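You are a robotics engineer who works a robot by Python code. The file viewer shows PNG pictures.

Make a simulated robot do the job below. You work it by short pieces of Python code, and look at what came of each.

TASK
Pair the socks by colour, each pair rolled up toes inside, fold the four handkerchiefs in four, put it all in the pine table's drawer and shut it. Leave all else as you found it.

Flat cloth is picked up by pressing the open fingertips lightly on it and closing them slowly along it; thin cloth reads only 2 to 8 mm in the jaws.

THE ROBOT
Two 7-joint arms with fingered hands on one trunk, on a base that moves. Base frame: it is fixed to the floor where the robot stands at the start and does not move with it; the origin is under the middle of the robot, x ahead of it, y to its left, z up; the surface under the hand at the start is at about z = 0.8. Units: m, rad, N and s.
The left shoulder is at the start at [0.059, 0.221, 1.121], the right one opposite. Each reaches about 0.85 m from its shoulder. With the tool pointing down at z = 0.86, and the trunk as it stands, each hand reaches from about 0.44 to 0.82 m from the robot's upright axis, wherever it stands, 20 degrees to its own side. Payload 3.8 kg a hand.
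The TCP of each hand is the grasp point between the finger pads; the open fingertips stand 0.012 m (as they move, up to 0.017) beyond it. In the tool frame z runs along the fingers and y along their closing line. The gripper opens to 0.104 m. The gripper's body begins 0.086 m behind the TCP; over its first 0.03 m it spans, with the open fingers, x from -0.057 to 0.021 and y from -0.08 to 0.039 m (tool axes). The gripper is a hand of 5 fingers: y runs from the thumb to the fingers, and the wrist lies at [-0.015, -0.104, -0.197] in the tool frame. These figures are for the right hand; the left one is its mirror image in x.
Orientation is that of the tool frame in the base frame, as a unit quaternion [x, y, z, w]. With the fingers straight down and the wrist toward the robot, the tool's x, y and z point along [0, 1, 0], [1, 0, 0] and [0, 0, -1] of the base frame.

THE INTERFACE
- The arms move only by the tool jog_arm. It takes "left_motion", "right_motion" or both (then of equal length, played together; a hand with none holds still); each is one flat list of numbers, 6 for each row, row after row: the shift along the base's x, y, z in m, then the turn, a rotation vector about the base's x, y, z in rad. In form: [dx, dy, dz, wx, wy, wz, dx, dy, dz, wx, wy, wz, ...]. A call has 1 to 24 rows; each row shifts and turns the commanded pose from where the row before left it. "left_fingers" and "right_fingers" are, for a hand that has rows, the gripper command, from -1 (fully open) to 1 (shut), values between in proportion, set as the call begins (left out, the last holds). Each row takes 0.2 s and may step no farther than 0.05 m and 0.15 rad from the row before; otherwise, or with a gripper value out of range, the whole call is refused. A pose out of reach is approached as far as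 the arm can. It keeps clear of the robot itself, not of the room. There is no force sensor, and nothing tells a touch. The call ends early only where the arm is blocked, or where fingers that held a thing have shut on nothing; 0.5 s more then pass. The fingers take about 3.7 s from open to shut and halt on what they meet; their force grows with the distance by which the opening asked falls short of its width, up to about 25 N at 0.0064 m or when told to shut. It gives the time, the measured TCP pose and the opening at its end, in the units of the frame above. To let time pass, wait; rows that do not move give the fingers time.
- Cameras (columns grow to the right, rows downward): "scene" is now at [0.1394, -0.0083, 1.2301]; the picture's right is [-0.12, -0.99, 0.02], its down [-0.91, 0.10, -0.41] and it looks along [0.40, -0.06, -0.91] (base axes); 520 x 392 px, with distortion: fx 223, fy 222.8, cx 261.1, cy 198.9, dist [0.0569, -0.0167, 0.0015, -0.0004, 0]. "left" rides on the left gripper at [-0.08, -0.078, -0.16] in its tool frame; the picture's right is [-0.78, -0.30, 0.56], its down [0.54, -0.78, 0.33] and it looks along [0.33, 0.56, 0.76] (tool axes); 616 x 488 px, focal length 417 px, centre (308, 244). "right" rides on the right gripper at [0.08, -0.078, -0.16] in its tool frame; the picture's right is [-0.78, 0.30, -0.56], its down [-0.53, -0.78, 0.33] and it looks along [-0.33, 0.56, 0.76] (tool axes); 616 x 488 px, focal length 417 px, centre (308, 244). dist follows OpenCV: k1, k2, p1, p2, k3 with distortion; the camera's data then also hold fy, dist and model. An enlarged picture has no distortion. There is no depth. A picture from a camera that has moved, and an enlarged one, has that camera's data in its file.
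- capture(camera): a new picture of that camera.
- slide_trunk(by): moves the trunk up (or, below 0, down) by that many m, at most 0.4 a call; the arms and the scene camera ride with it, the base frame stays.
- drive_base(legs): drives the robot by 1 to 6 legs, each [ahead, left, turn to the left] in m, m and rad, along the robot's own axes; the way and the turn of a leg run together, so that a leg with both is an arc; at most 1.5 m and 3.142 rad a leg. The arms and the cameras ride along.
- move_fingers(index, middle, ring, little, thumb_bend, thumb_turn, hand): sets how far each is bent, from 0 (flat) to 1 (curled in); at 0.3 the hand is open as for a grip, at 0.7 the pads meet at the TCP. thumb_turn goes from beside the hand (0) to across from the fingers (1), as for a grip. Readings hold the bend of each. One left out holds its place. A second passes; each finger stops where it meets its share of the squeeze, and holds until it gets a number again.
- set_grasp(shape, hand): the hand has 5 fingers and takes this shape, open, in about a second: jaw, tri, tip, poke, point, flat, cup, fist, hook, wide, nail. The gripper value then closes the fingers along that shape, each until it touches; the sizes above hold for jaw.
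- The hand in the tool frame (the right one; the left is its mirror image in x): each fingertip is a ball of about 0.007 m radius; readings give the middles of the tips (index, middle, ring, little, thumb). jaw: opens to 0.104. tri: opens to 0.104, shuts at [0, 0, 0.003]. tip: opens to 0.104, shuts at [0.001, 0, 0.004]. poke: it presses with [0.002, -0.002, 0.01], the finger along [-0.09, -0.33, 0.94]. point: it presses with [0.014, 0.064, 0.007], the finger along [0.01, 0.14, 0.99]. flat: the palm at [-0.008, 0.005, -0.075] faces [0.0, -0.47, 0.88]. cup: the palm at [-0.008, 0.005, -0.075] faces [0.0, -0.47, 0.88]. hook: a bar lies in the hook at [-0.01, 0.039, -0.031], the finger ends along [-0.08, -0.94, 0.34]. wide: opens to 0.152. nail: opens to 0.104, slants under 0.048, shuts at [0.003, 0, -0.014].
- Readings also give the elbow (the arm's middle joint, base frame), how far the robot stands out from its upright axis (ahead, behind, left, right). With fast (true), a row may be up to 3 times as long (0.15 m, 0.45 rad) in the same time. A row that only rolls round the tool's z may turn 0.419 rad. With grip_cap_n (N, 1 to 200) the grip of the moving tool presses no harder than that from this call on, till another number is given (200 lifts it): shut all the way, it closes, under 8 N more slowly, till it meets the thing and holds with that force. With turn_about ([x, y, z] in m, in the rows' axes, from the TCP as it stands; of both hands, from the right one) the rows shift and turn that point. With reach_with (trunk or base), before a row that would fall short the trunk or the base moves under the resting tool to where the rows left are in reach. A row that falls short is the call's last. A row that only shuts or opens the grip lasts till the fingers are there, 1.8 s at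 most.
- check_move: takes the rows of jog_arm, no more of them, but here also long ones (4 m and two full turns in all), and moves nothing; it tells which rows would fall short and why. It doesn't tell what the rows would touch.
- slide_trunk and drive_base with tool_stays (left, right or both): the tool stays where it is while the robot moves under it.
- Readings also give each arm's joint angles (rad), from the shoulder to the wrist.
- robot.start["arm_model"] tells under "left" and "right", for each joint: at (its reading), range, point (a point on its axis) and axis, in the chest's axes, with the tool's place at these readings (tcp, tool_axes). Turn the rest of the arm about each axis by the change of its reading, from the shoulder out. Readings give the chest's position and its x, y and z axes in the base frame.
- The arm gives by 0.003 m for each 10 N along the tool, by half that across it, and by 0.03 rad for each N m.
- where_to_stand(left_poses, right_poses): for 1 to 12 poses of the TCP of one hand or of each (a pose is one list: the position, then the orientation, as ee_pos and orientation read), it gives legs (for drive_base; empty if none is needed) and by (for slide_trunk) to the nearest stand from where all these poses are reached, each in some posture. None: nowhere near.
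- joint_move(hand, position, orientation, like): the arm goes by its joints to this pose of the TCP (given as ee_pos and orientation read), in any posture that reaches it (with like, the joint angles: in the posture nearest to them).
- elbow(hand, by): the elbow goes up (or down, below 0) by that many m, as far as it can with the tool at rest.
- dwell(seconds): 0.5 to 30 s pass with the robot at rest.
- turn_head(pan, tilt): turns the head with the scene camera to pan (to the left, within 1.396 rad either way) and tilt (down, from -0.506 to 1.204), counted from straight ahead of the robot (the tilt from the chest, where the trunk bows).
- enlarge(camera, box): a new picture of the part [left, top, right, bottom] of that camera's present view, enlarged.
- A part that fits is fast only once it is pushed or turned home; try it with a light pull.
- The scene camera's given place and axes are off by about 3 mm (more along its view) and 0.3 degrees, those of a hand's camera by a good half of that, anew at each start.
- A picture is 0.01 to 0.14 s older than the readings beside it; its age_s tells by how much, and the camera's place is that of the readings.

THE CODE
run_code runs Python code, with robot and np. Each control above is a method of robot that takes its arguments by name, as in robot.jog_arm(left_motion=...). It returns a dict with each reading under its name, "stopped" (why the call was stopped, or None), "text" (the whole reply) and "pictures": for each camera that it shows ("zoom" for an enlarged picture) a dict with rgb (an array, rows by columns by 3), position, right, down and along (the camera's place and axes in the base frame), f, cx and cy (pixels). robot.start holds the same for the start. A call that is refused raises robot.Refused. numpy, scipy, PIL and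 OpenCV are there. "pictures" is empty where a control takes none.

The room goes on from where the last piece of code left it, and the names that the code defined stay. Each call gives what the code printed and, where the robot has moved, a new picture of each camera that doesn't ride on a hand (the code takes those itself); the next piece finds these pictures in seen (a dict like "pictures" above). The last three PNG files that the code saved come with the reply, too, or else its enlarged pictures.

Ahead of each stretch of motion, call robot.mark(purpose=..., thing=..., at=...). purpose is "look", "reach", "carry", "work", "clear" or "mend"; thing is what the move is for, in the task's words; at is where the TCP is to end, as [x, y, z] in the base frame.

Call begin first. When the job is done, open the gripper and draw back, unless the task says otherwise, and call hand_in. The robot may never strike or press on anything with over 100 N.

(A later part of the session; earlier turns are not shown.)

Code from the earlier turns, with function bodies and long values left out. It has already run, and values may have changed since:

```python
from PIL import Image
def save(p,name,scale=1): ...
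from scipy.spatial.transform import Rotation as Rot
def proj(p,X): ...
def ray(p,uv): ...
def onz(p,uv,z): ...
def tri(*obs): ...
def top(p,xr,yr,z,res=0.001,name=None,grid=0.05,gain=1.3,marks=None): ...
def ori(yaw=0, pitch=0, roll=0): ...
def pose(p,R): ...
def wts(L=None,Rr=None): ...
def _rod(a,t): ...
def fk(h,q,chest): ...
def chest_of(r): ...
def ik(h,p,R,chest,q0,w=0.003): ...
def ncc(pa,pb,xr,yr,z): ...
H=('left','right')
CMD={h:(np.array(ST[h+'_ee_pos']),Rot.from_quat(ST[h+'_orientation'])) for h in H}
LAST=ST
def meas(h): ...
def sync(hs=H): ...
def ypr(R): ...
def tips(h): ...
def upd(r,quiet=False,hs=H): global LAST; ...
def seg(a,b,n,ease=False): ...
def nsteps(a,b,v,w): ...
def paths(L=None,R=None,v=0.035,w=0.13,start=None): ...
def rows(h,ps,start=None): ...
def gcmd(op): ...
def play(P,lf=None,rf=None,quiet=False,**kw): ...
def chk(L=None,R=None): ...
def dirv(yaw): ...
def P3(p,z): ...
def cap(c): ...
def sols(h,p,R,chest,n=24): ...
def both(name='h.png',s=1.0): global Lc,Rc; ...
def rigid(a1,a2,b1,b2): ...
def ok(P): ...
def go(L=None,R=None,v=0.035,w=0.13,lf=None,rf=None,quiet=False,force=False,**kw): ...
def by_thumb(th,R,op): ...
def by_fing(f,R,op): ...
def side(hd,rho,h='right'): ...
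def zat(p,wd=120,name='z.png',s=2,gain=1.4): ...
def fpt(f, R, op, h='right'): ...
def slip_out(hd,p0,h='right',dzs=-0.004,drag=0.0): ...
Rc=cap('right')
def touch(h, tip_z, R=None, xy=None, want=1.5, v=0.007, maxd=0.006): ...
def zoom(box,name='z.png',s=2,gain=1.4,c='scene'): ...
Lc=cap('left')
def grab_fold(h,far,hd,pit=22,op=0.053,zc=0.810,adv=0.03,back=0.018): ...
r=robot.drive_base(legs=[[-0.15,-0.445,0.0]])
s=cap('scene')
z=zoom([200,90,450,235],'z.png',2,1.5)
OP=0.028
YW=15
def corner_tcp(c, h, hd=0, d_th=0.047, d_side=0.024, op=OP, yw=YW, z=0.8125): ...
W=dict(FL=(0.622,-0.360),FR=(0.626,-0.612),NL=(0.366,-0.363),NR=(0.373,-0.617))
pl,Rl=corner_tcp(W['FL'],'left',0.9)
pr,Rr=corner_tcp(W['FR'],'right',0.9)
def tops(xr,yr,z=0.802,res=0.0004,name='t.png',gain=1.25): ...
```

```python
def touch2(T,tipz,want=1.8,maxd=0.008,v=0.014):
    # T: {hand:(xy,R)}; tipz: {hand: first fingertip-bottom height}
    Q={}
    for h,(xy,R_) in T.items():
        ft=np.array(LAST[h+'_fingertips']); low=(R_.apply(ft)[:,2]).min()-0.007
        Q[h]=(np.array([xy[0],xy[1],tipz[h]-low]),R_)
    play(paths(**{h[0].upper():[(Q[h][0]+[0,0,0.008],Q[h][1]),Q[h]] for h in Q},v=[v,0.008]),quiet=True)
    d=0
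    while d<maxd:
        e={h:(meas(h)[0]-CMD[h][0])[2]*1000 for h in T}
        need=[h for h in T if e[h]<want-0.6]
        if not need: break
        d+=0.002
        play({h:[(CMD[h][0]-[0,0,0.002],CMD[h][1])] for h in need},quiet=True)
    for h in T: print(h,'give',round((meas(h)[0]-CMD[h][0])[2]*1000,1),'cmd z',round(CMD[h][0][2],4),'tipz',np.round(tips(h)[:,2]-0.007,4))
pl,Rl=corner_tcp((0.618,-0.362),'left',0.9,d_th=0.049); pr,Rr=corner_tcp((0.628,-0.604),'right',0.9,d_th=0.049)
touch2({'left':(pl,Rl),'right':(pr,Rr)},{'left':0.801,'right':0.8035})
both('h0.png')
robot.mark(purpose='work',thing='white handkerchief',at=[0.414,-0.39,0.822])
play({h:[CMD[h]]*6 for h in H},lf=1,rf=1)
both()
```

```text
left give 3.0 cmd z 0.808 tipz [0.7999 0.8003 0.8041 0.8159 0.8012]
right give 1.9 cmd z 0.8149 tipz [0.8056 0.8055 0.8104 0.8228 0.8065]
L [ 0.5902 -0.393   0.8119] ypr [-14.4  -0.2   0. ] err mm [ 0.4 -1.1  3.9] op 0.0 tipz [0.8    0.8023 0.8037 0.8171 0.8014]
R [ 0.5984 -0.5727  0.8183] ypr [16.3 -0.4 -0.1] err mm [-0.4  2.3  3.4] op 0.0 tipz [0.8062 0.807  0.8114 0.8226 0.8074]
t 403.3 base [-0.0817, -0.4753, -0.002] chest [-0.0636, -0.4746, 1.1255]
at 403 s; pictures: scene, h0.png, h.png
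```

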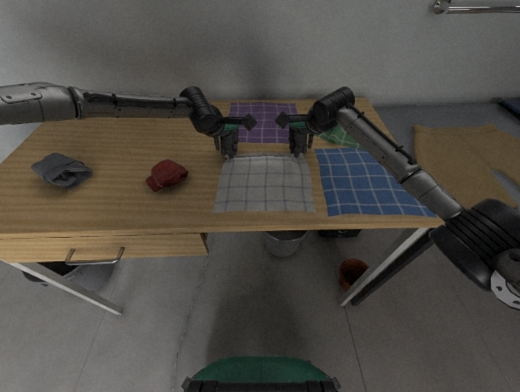

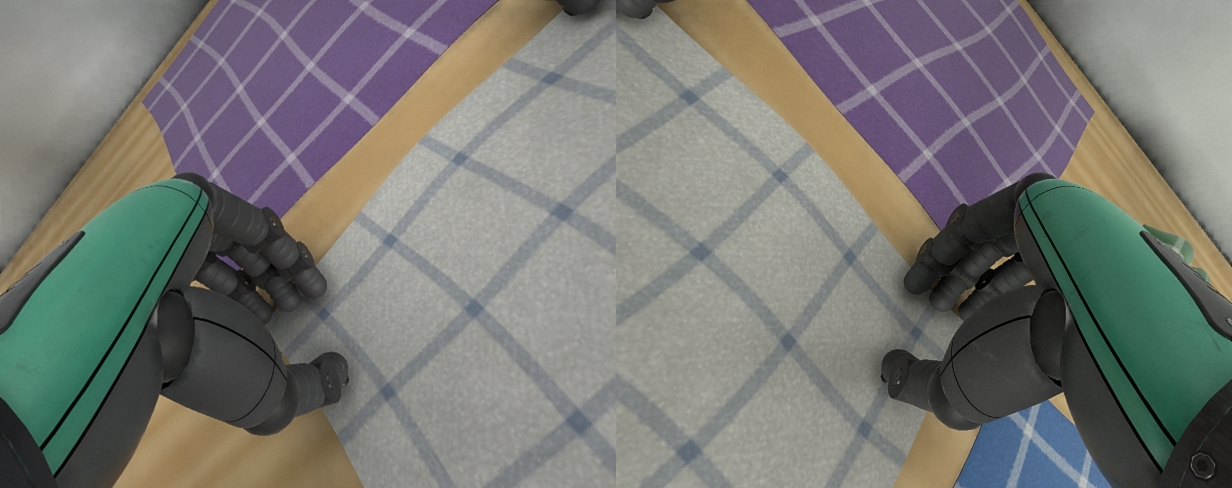

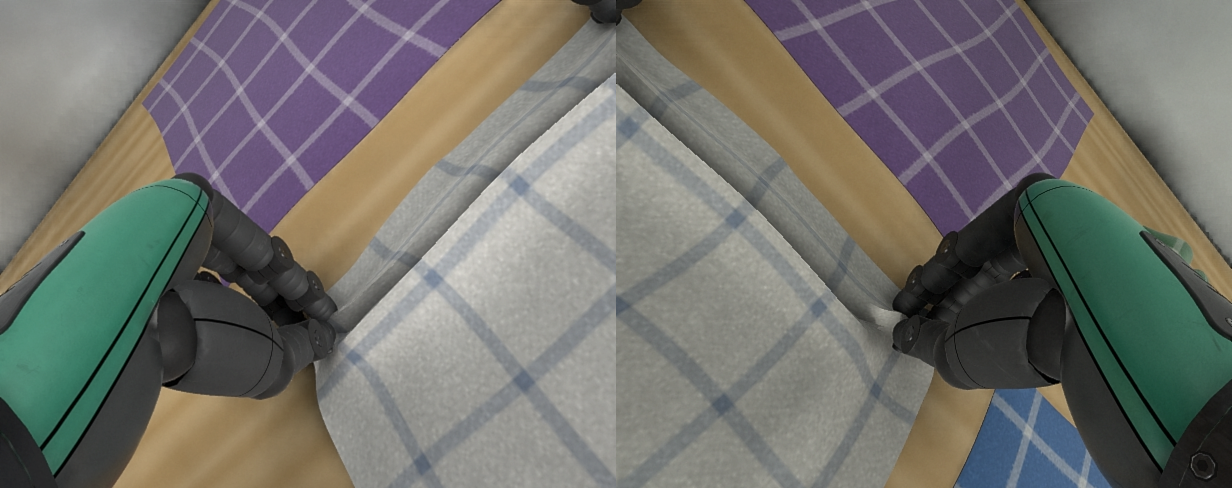

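```python
pl=CMD['left'][0].copy(); pr=CMD['right'][0].copy(); DZ={'left':0.0,'right':0.005}
def O(h,pit,hd=0,yw=YW): return Rot.from_euler('z',hd,degrees=True)*Rot.from_euler('y',pit,degrees=True)*ori(yw if h=='right' else -yw)
yl=pl[1]+0.002; yr=pr[1]-0.003
Lp=[((pl[0]-0.008,yl,0.84),O('left',-4)),((pl[0]-0.04,yl,0.872),O('left',-12)),((pl[0]-0.09,yl,0.885),O('left',-22))]
Rp=[((pr[0]-0.008,yr,0.845),O('right',-4)),((pr[0]-0.04,yr,0.877),O('right',-12)),((pr[0]-0.09,yr,0.89),O('right',-22))]
go(L=Lp,R=Rp,v=0.018)
z=zoom([190,130,350,240],'z.png',2,1.4)
both()
top(z,(0.33,0.66),(-0.68,-0.30),0.802,0.0005,'t.png',gain=1.4)
```

```text
L [ 0.4992 -0.3897  0.8854] ypr [-16.  -21.4   5.9] err mm [-0.6  0.2  0.4] op 0.0 tipz [0.8754 0.8779 0.8798 0.8942 0.8737]
R [ 0.508  -0.5761  0.8913] ypr [ 16.  -21.4  -5.9] err mm [-0.8  1.9  1.3] op 0.0 tipz [0.882  0.8823 0.8869 0.8995 0.8787]
t 405.4 base [-0.0817, -0.4753, -0.002] chest [-0.063, -0.4742, 1.1257]
at 406 s; pictures: scene, z.png, h.png, t.png
```

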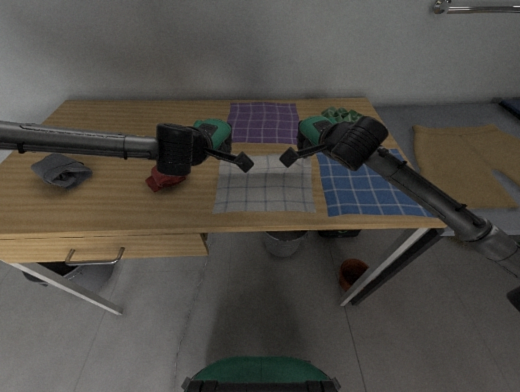

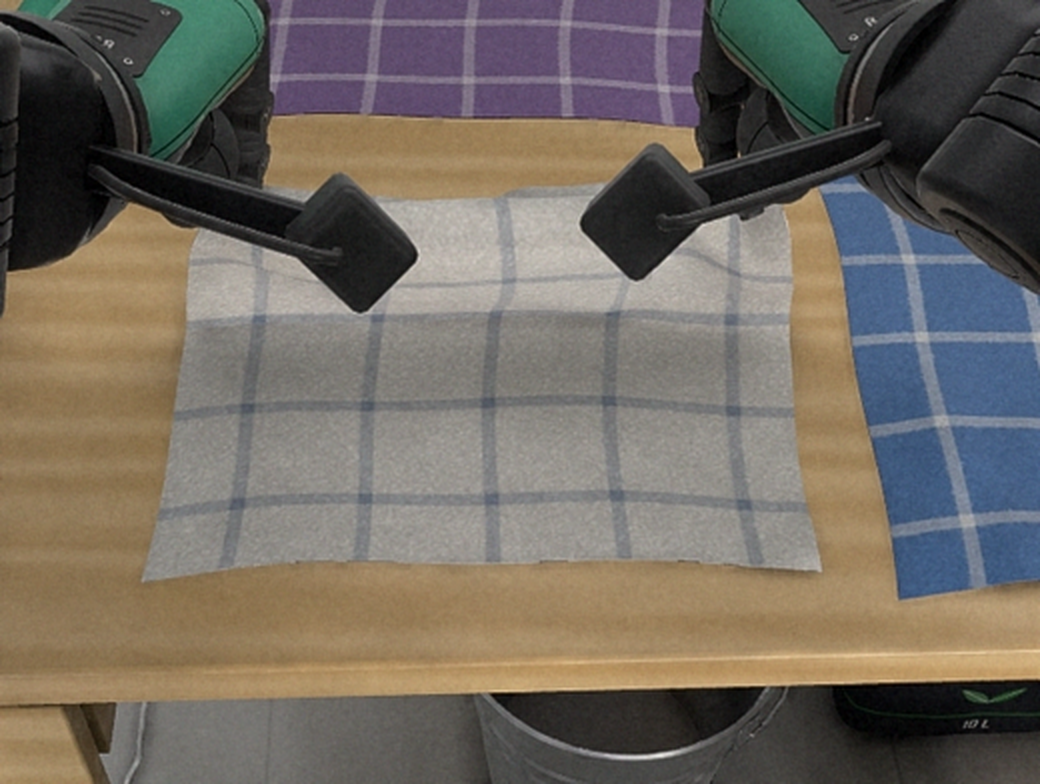

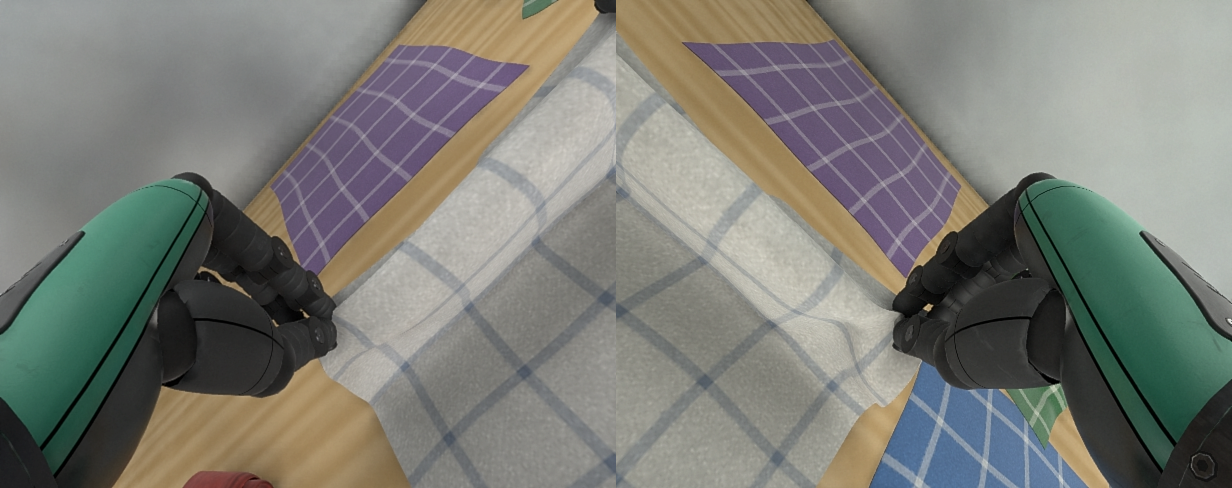

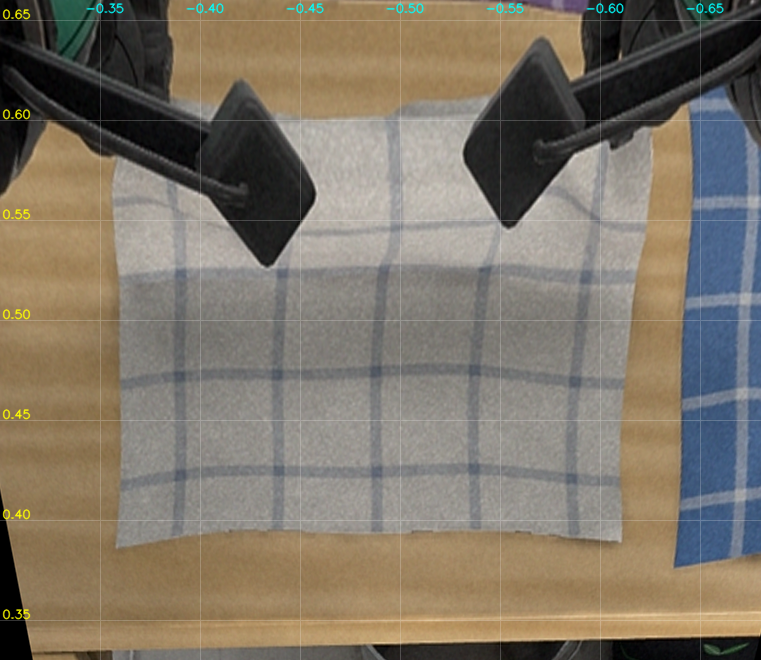

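```python
yl+=0.002; yr+=0.001
Lp=[((0.468,yl,0.862),O('left',-30)),((0.447,yl,0.834),O('left',-36)),((0.429,yl,0.820),O('left',-38))]
Rp=[((0.477,yr,0.866),O('right',-30)),((0.456,yr,0.838),O('right',-36)),((0.438,yr,0.824),O('right',-38))]
go(L=Lp,R=Rp,v=0.014)
z=zoom([190,130,350,240],'z.png',2,1.4)
both()
```

```text
L [ 0.4281 -0.3881  0.8205] ypr [-18.8 -36.8  11.3] err mm [-0.9 -0.2  0.5] op 0.0 tipz [0.8129 0.8153 0.8166 0.8305 0.8078]
R [ 0.4377 -0.5757  0.8244] ypr [ 18.7 -36.4 -11.1] err mm [-0.3  1.3  0.4] op 0.0 tipz [0.8174 0.8176 0.8217 0.834  0.812 ]
t 408.3 base [-0.0817, -0.4753, -0.002] chest [-0.0633, -0.4743, 1.1255]
at 408 s; pictures: scene, z.png, h.png
```

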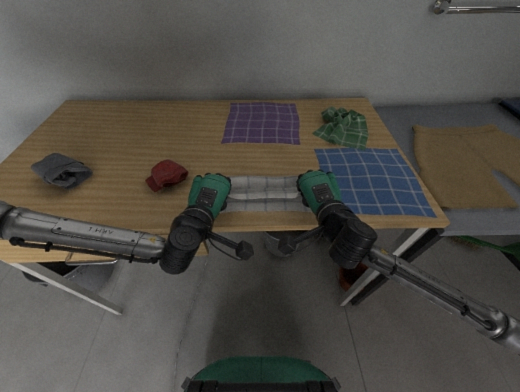

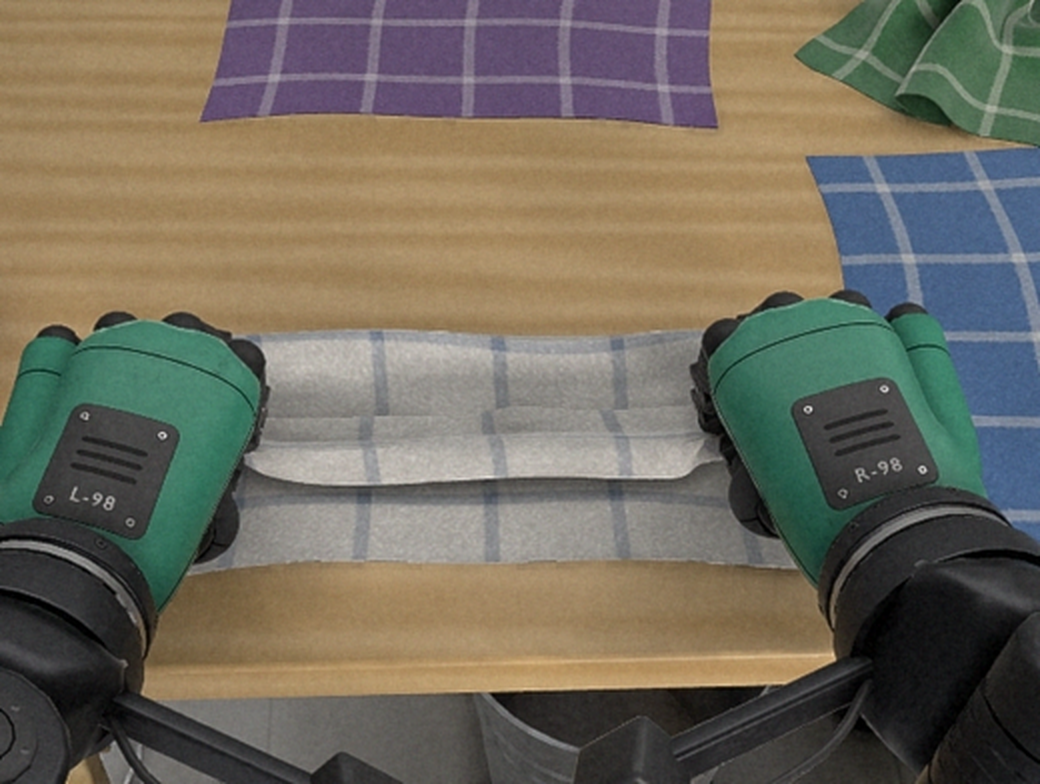

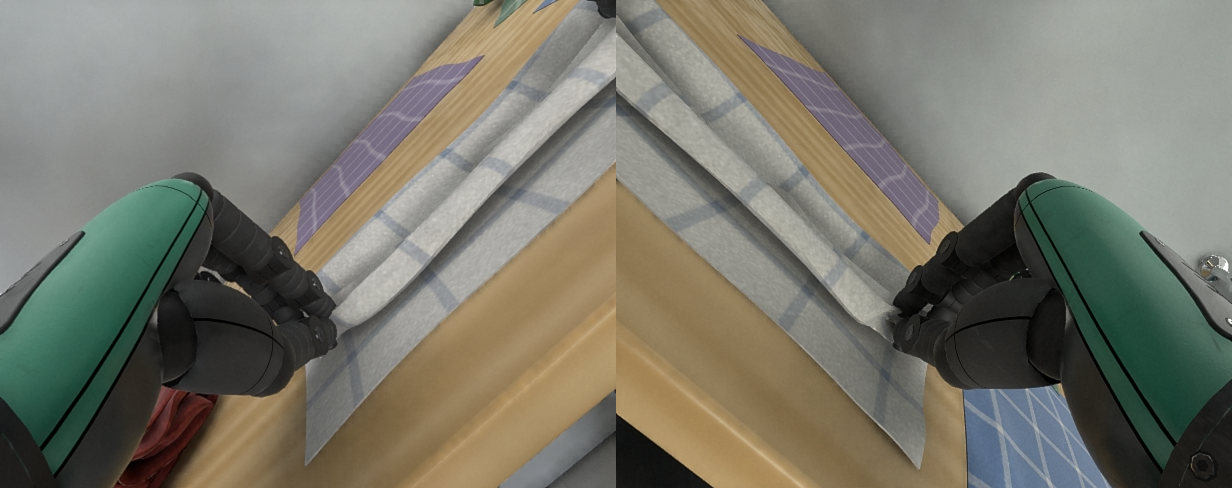

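```python
top(z,(0.35,0.58),(-0.62,-0.35),0.812,0.0004,'t.png',gain=1.4)
zl=zoom([280,180,500,354],'zl.png',2,1.3,'left')
zr=zoom([116,180,336,354],'zr.png',2,1.3,'right')
```

```text
at 408 s; pictures: t.png, zl.png, zr.png
```

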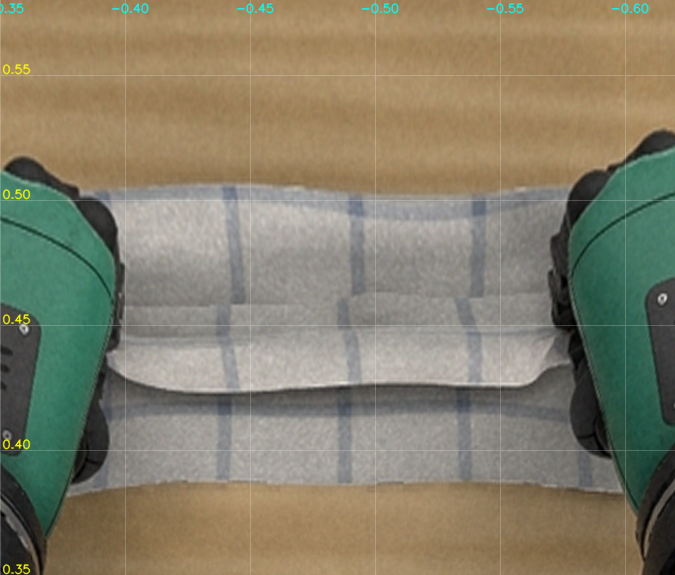

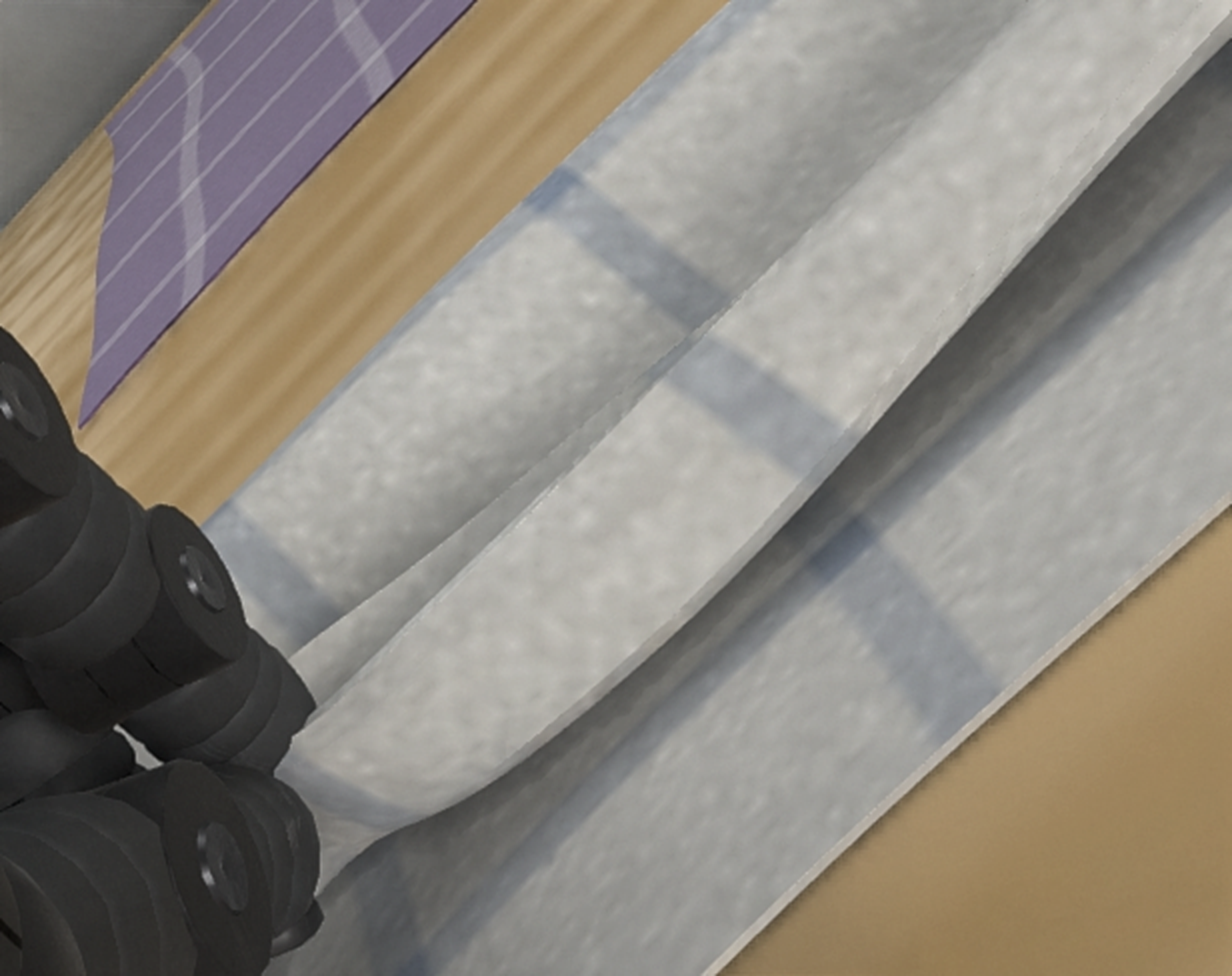

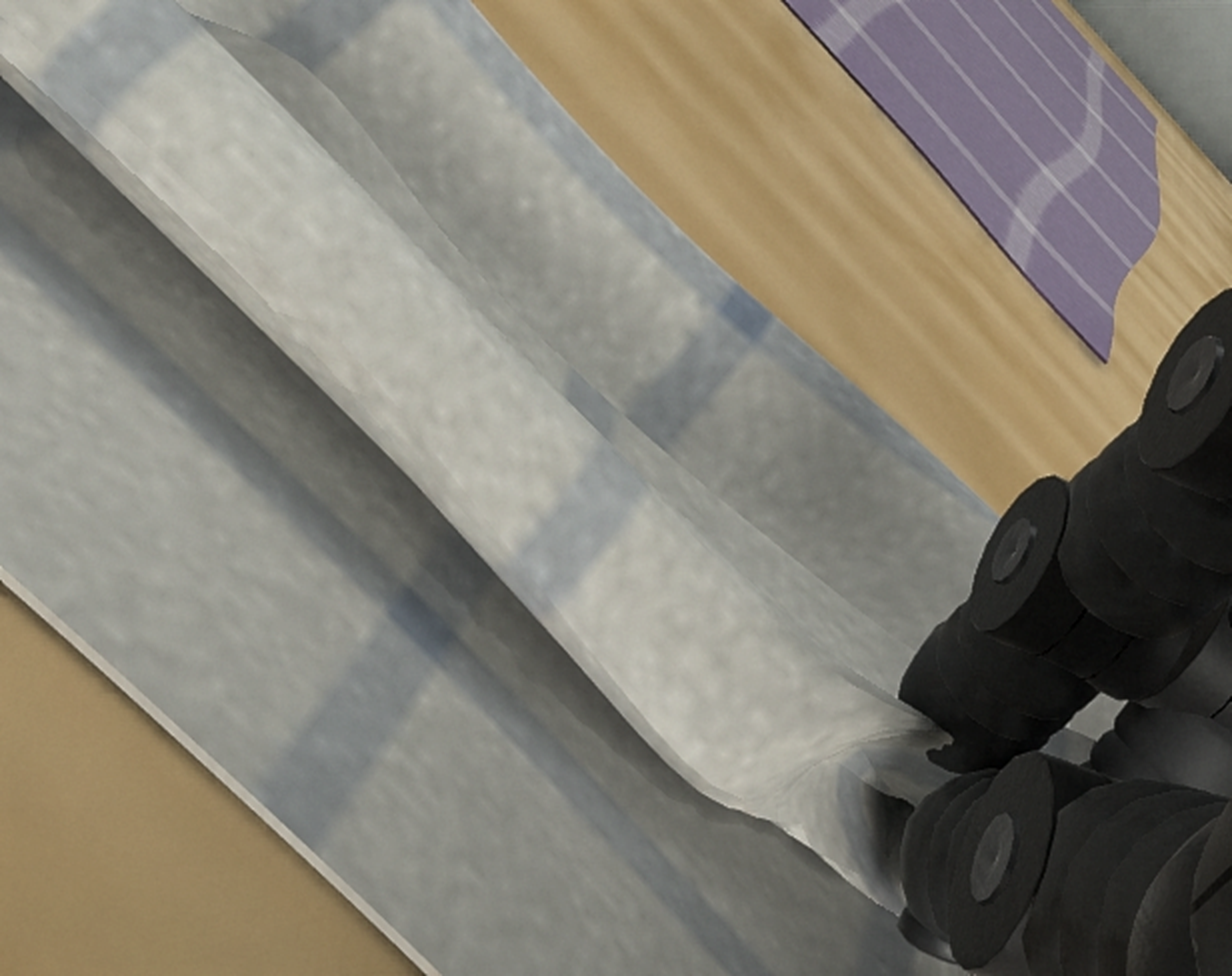

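```python
def release2(hs,hd=0,p0=-38,p1=-15,op=0.032,back=0.012,yw=YW):
    P={}
    for h in hs:
        p=CMD[h][0].copy(); ps=[]
        for i,s_ in enumerate([0.05,0.22,0.42,0.62,0.8,1.0]):
            ps.append((p+[0,0,0.008*s_]-back*s_*dirv(hd),O(h,p0+(p1-p0)*s_,hd,yw)))
        P[h]=ps
    return play(P,**{h[0]+'f':gcmd(op) for h in hs})
release2(H)
both('h0.png')
go(L=[(CMD['left'][0]+[-0.012,0,0.035],O('left',-12))],R=[(CMD['right'][0]+[-0.012,0,0.035],O('right',-12))],v=0.02)
z=zoom([190,130,350,240],'z.png',2,1.4)
both()
```

```text
L [ 0.4173 -0.3871  0.8278] ypr [-15.4 -14.5   3.7] err mm [ 0.3  0.8 -0.2] op 0.0328 tipz [0.8229 0.8232 0.8288 0.8416 0.813 ]
R [ 0.4254 -0.5761  0.8325] ypr [ 15.6 -14.3  -4. ] err mm [-0.6  0.9  0.5] op 0.0331 tipz [0.827  0.8284 0.8337 0.8476 0.8162]
t 410.0 base [-0.0817, -0.4752, -0.002] chest [-0.0627, -0.4741, 1.1258]
L [ 0.4053 -0.3874  0.8633] ypr [-15.3 -11.6   3.4] err mm [0.3 0.5 0.3] op 0.0328 tipz [0.8572 0.8574 0.863  0.8758 0.8497]
R [ 0.4138 -0.5765  0.8676] ypr [ 15.5 -11.7  -3.4] err mm [-0.2  0.5  0.6] op 0.0331 tipz [0.8611 0.8623 0.8674 0.8813 0.8523]
t 410.9 base [-0.0817, -0.4753, -0.004] chest [-0.0626, -0.4742, 1.1254]
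at 411 s; pictures: scene, h0.png, z.png, h.png
```

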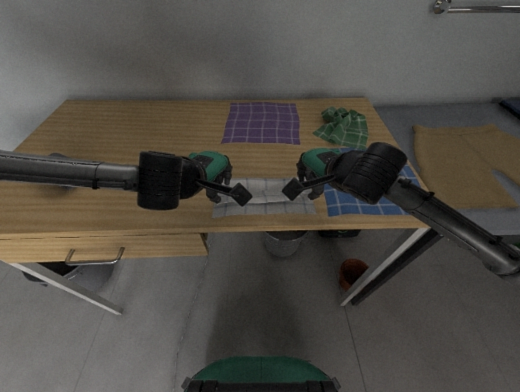

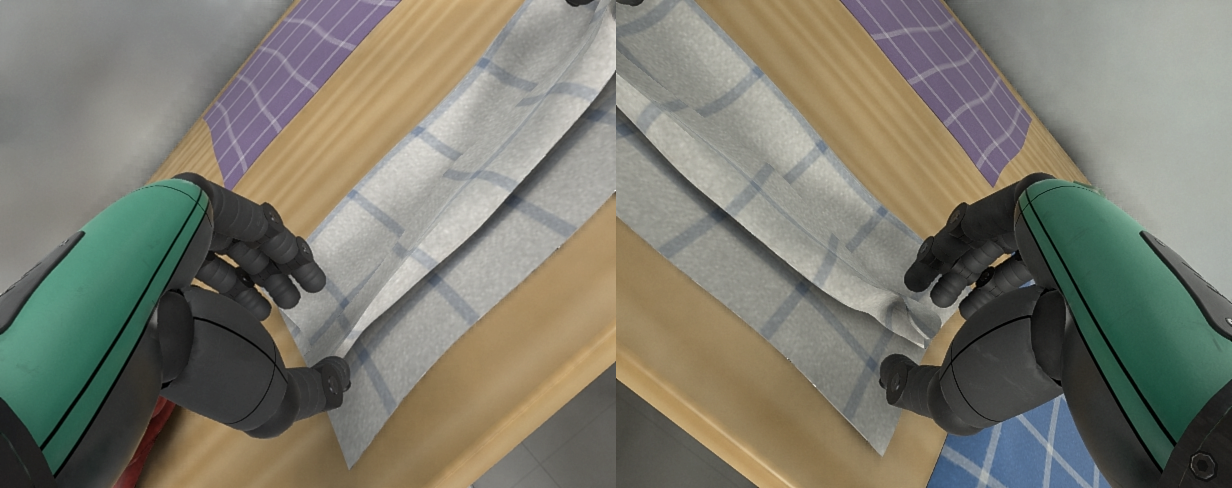

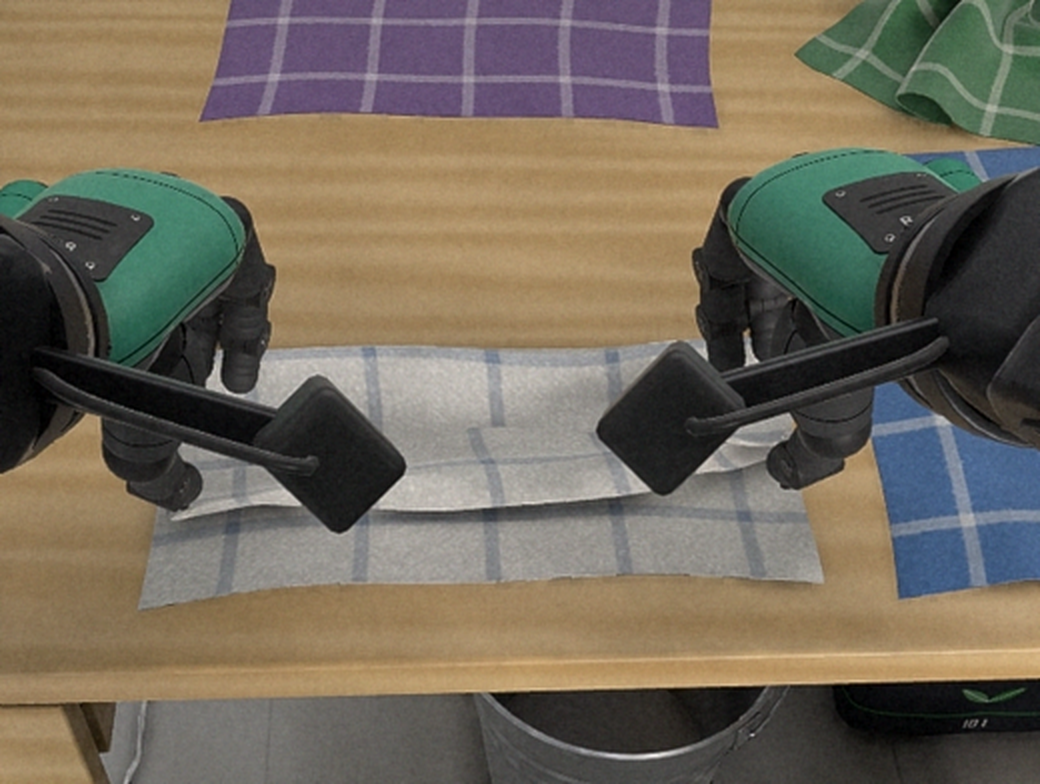

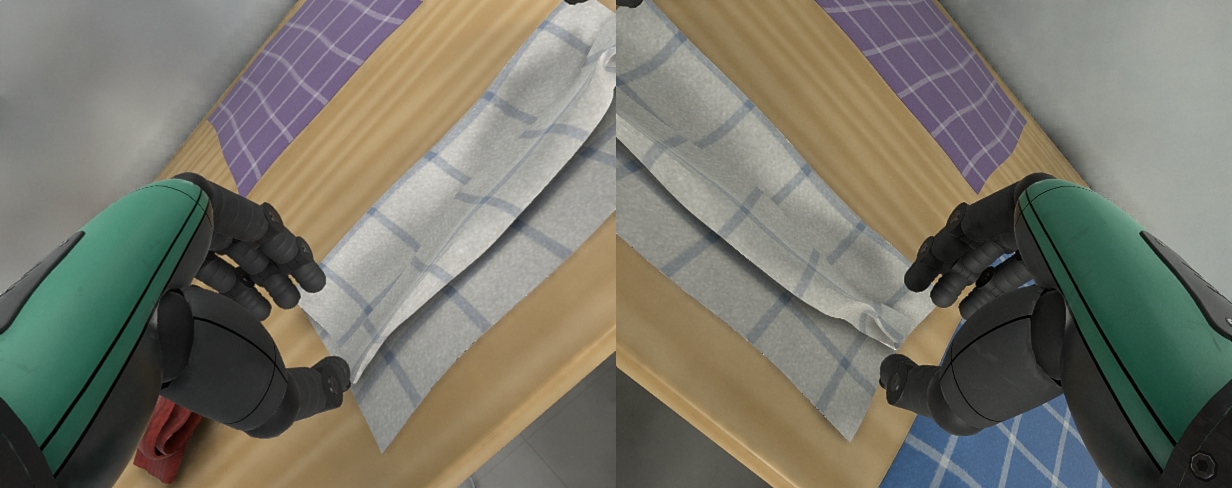

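```python
zl=zoom([300,170,600,410],'zl.png',2,1.25,'left')
zr=zoom([16,170,316,410],'zr.png',2,1.25,'right')
tops((0.36,0.54),((-0.52,-0.33),(-0.64,-0.45)),z=0.808,res=0.0003)
```

```text
at 411 s; pictures: zl.png, zr.png, t.png
```

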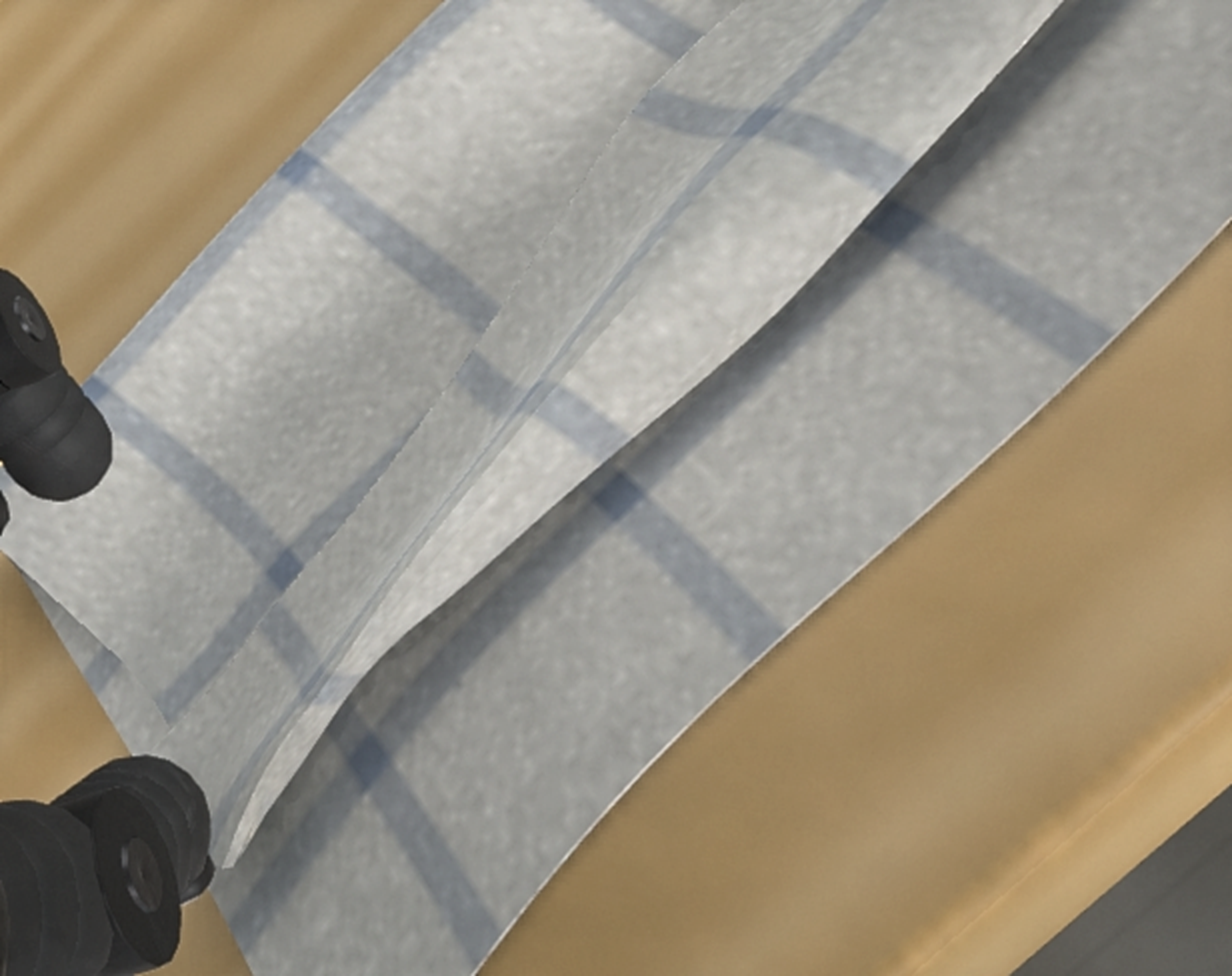

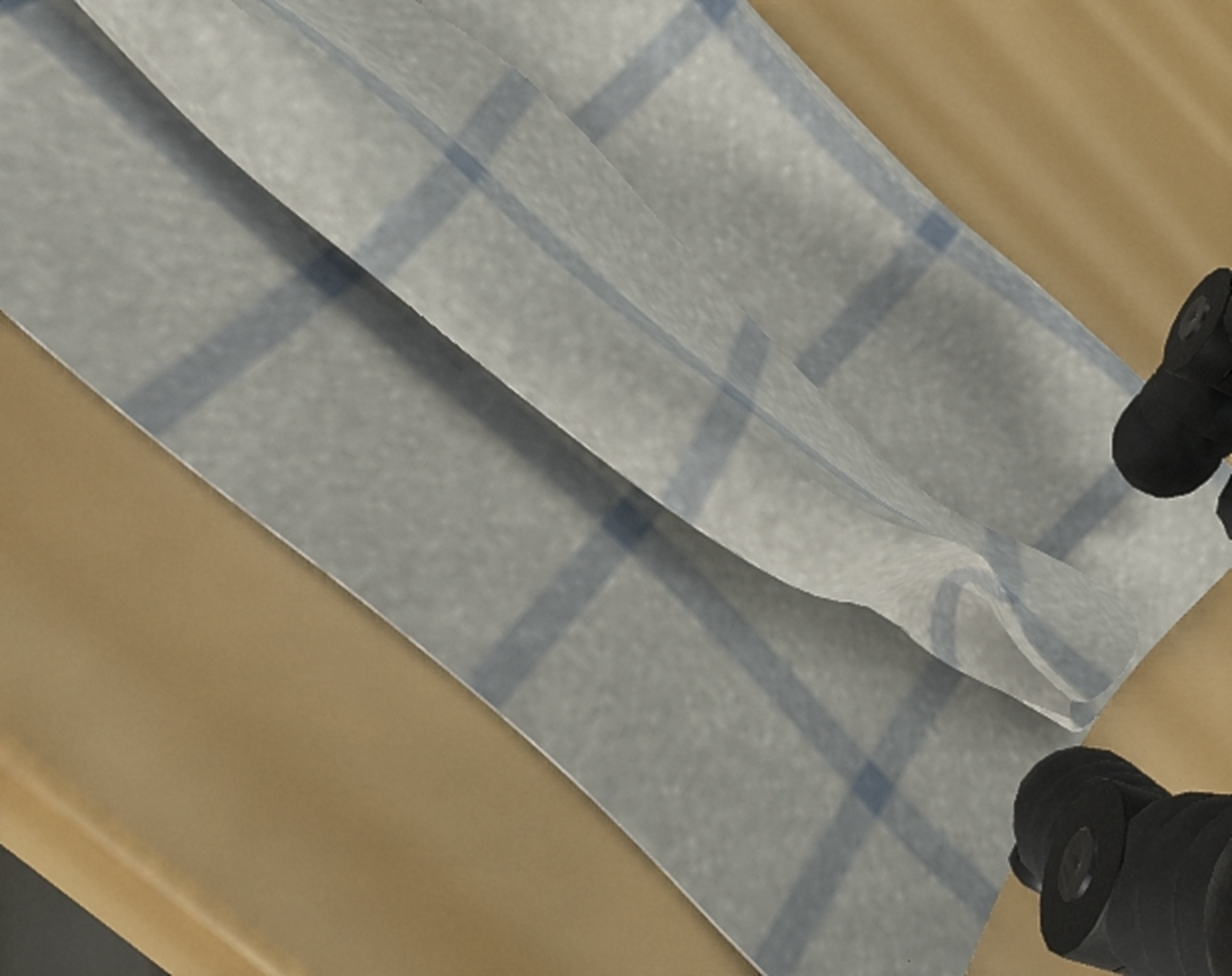

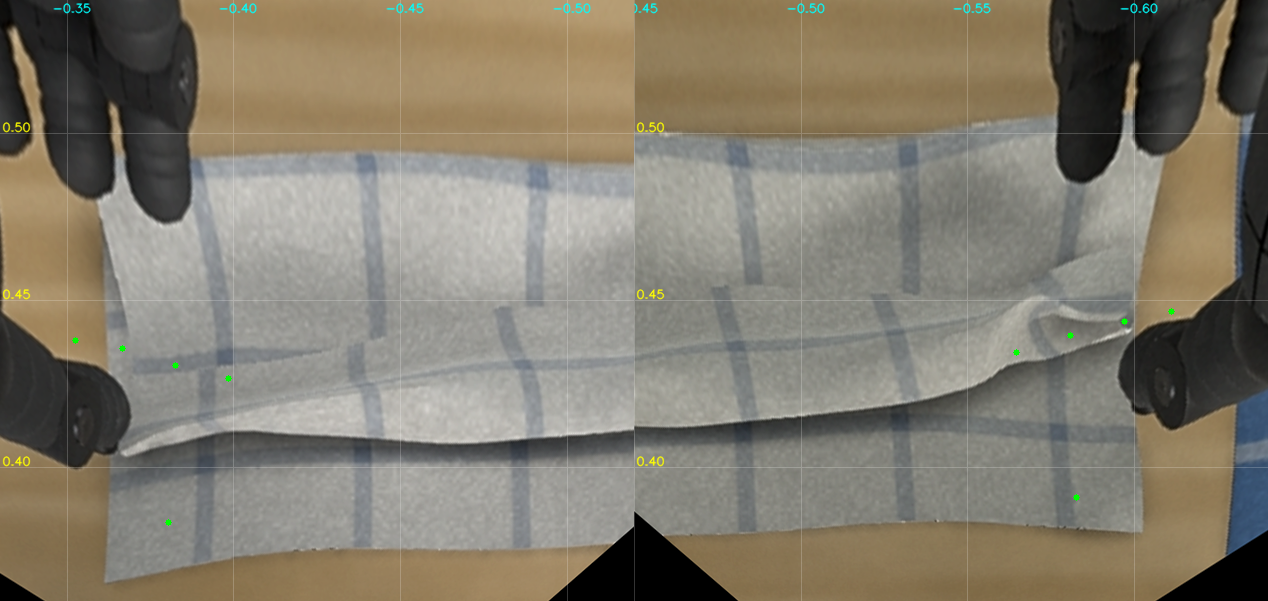

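```python
def fing(h,xy,zb,R_,op):
    # TCP so that the index/middle point is over xy and the lowest finger bottom at zb
    p=fpt(P3(xy,0.0),R_,op,h); ft=np.array(LAST[h+'_fingertips'])[:3]
    p[2]=zb-((R_.apply(ft)[:,2]).min()-0.007); return (p,R_)
RL=O('left',14,yw=28); RR=O('right',14,yw=28)
robot.mark(purpose='mend',thing='white handkerchief',at=[0.36,-0.41,0.82])
go(L=[fing('left',(0.452,-0.412),0.84,RL,0.033),fing('left',(0.456,-0.412),0.807,RL,0.033)],
   R=[fing('right',(0.466,-0.562),0.843,RR,0.033),fing('right',(0.472,-0.562),0.810,RR,0.033)],v=[0.03,0.012],quiet=True)
go(L=[fing('left',(0.412,-0.411),0.807,RL,0.033)],R=[fing('right',(0.426,-0.563),0.810,RR,0.033)],v=0.012)
z=zoom([190,130,350,240],'z.png',2,1.4)
both()
```

```text
L [ 0.3914 -0.4011  0.8242] ypr [-28.5  12.2  -6.8] err mm [-0.3  1.1 -0. ] op 0.0328 tipz [0.8095 0.807  0.8089 0.8184 0.8203]
R [ 0.4046 -0.5712  0.8274] ypr [28.7 12.2  6.4] err mm [-1.1  0.6  0.5] op 0.0331 tipz [0.8126 0.8103 0.8125 0.823  0.8225]
t 413.8 base [-0.0817, -0.4753, -0.002] chest [-0.0631, -0.4745, 1.1261]
at 414 s; pictures: scene, z.png, h.png
```

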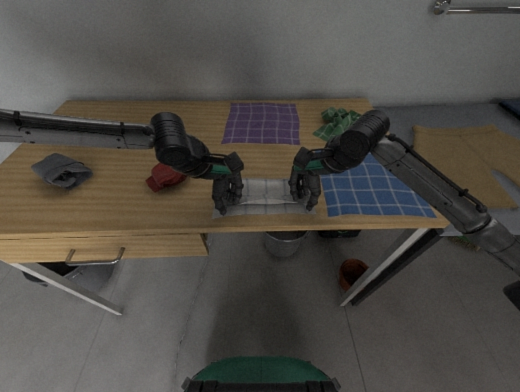

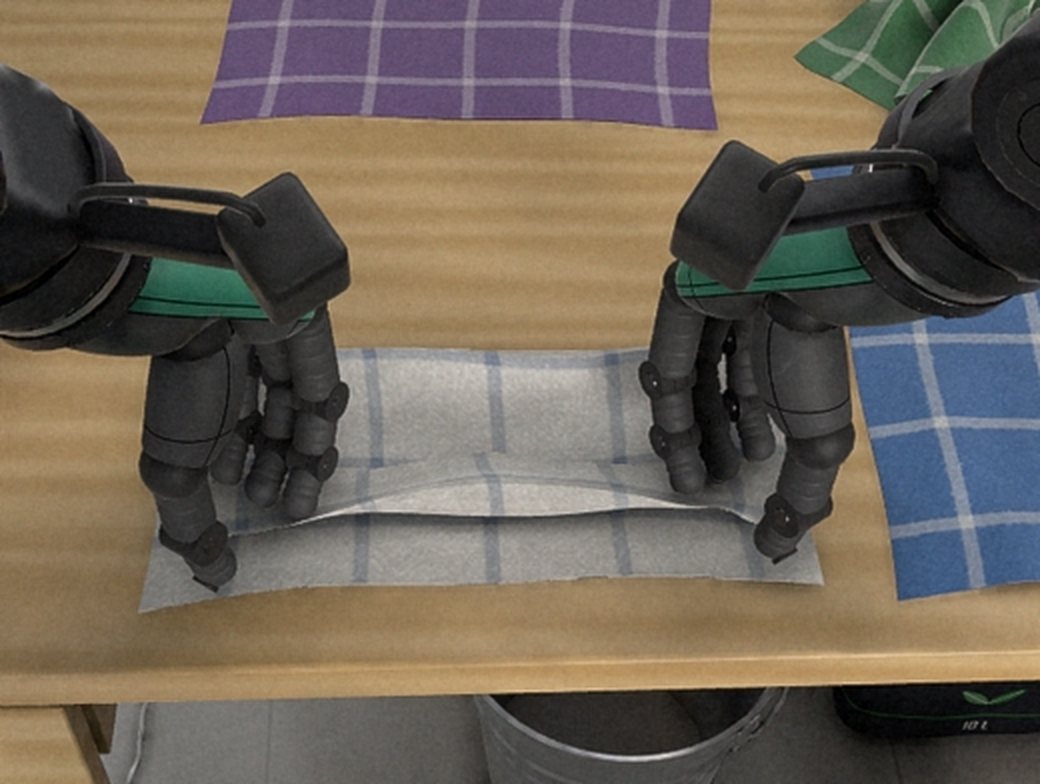

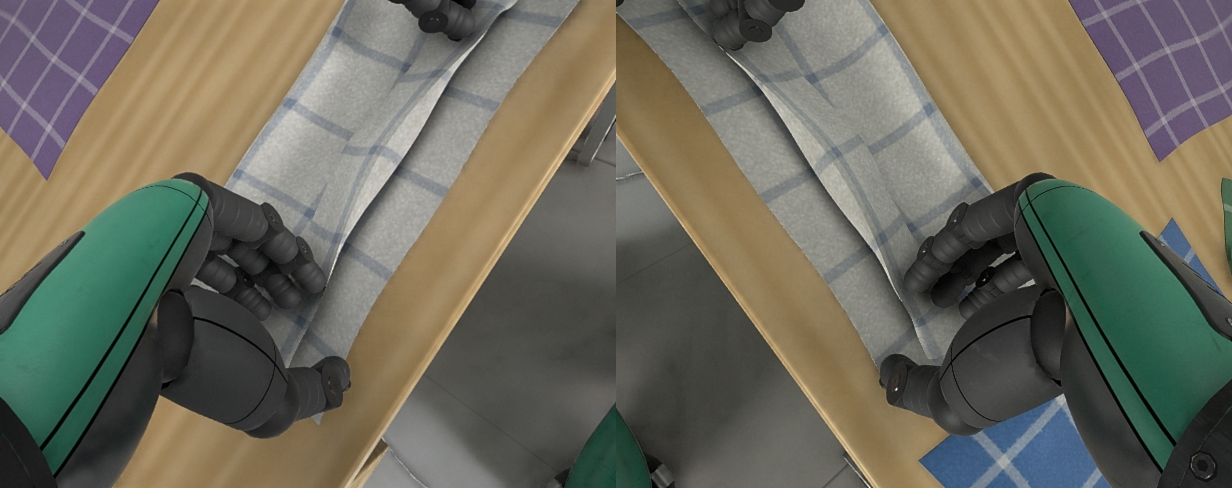

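```python
zl=zoom([220,170,460,400],'zl.png',2,1.25,'left')
zr=zoom([156,170,396,400],'zr.png',2,1.25,'right')
tops((0.35,0.53),((-0.52,-0.33),(-0.64,-0.45)),z=0.808,res=0.0003)
```

```text
at 414 s; pictures: zl.png, zr.png, t.png
```

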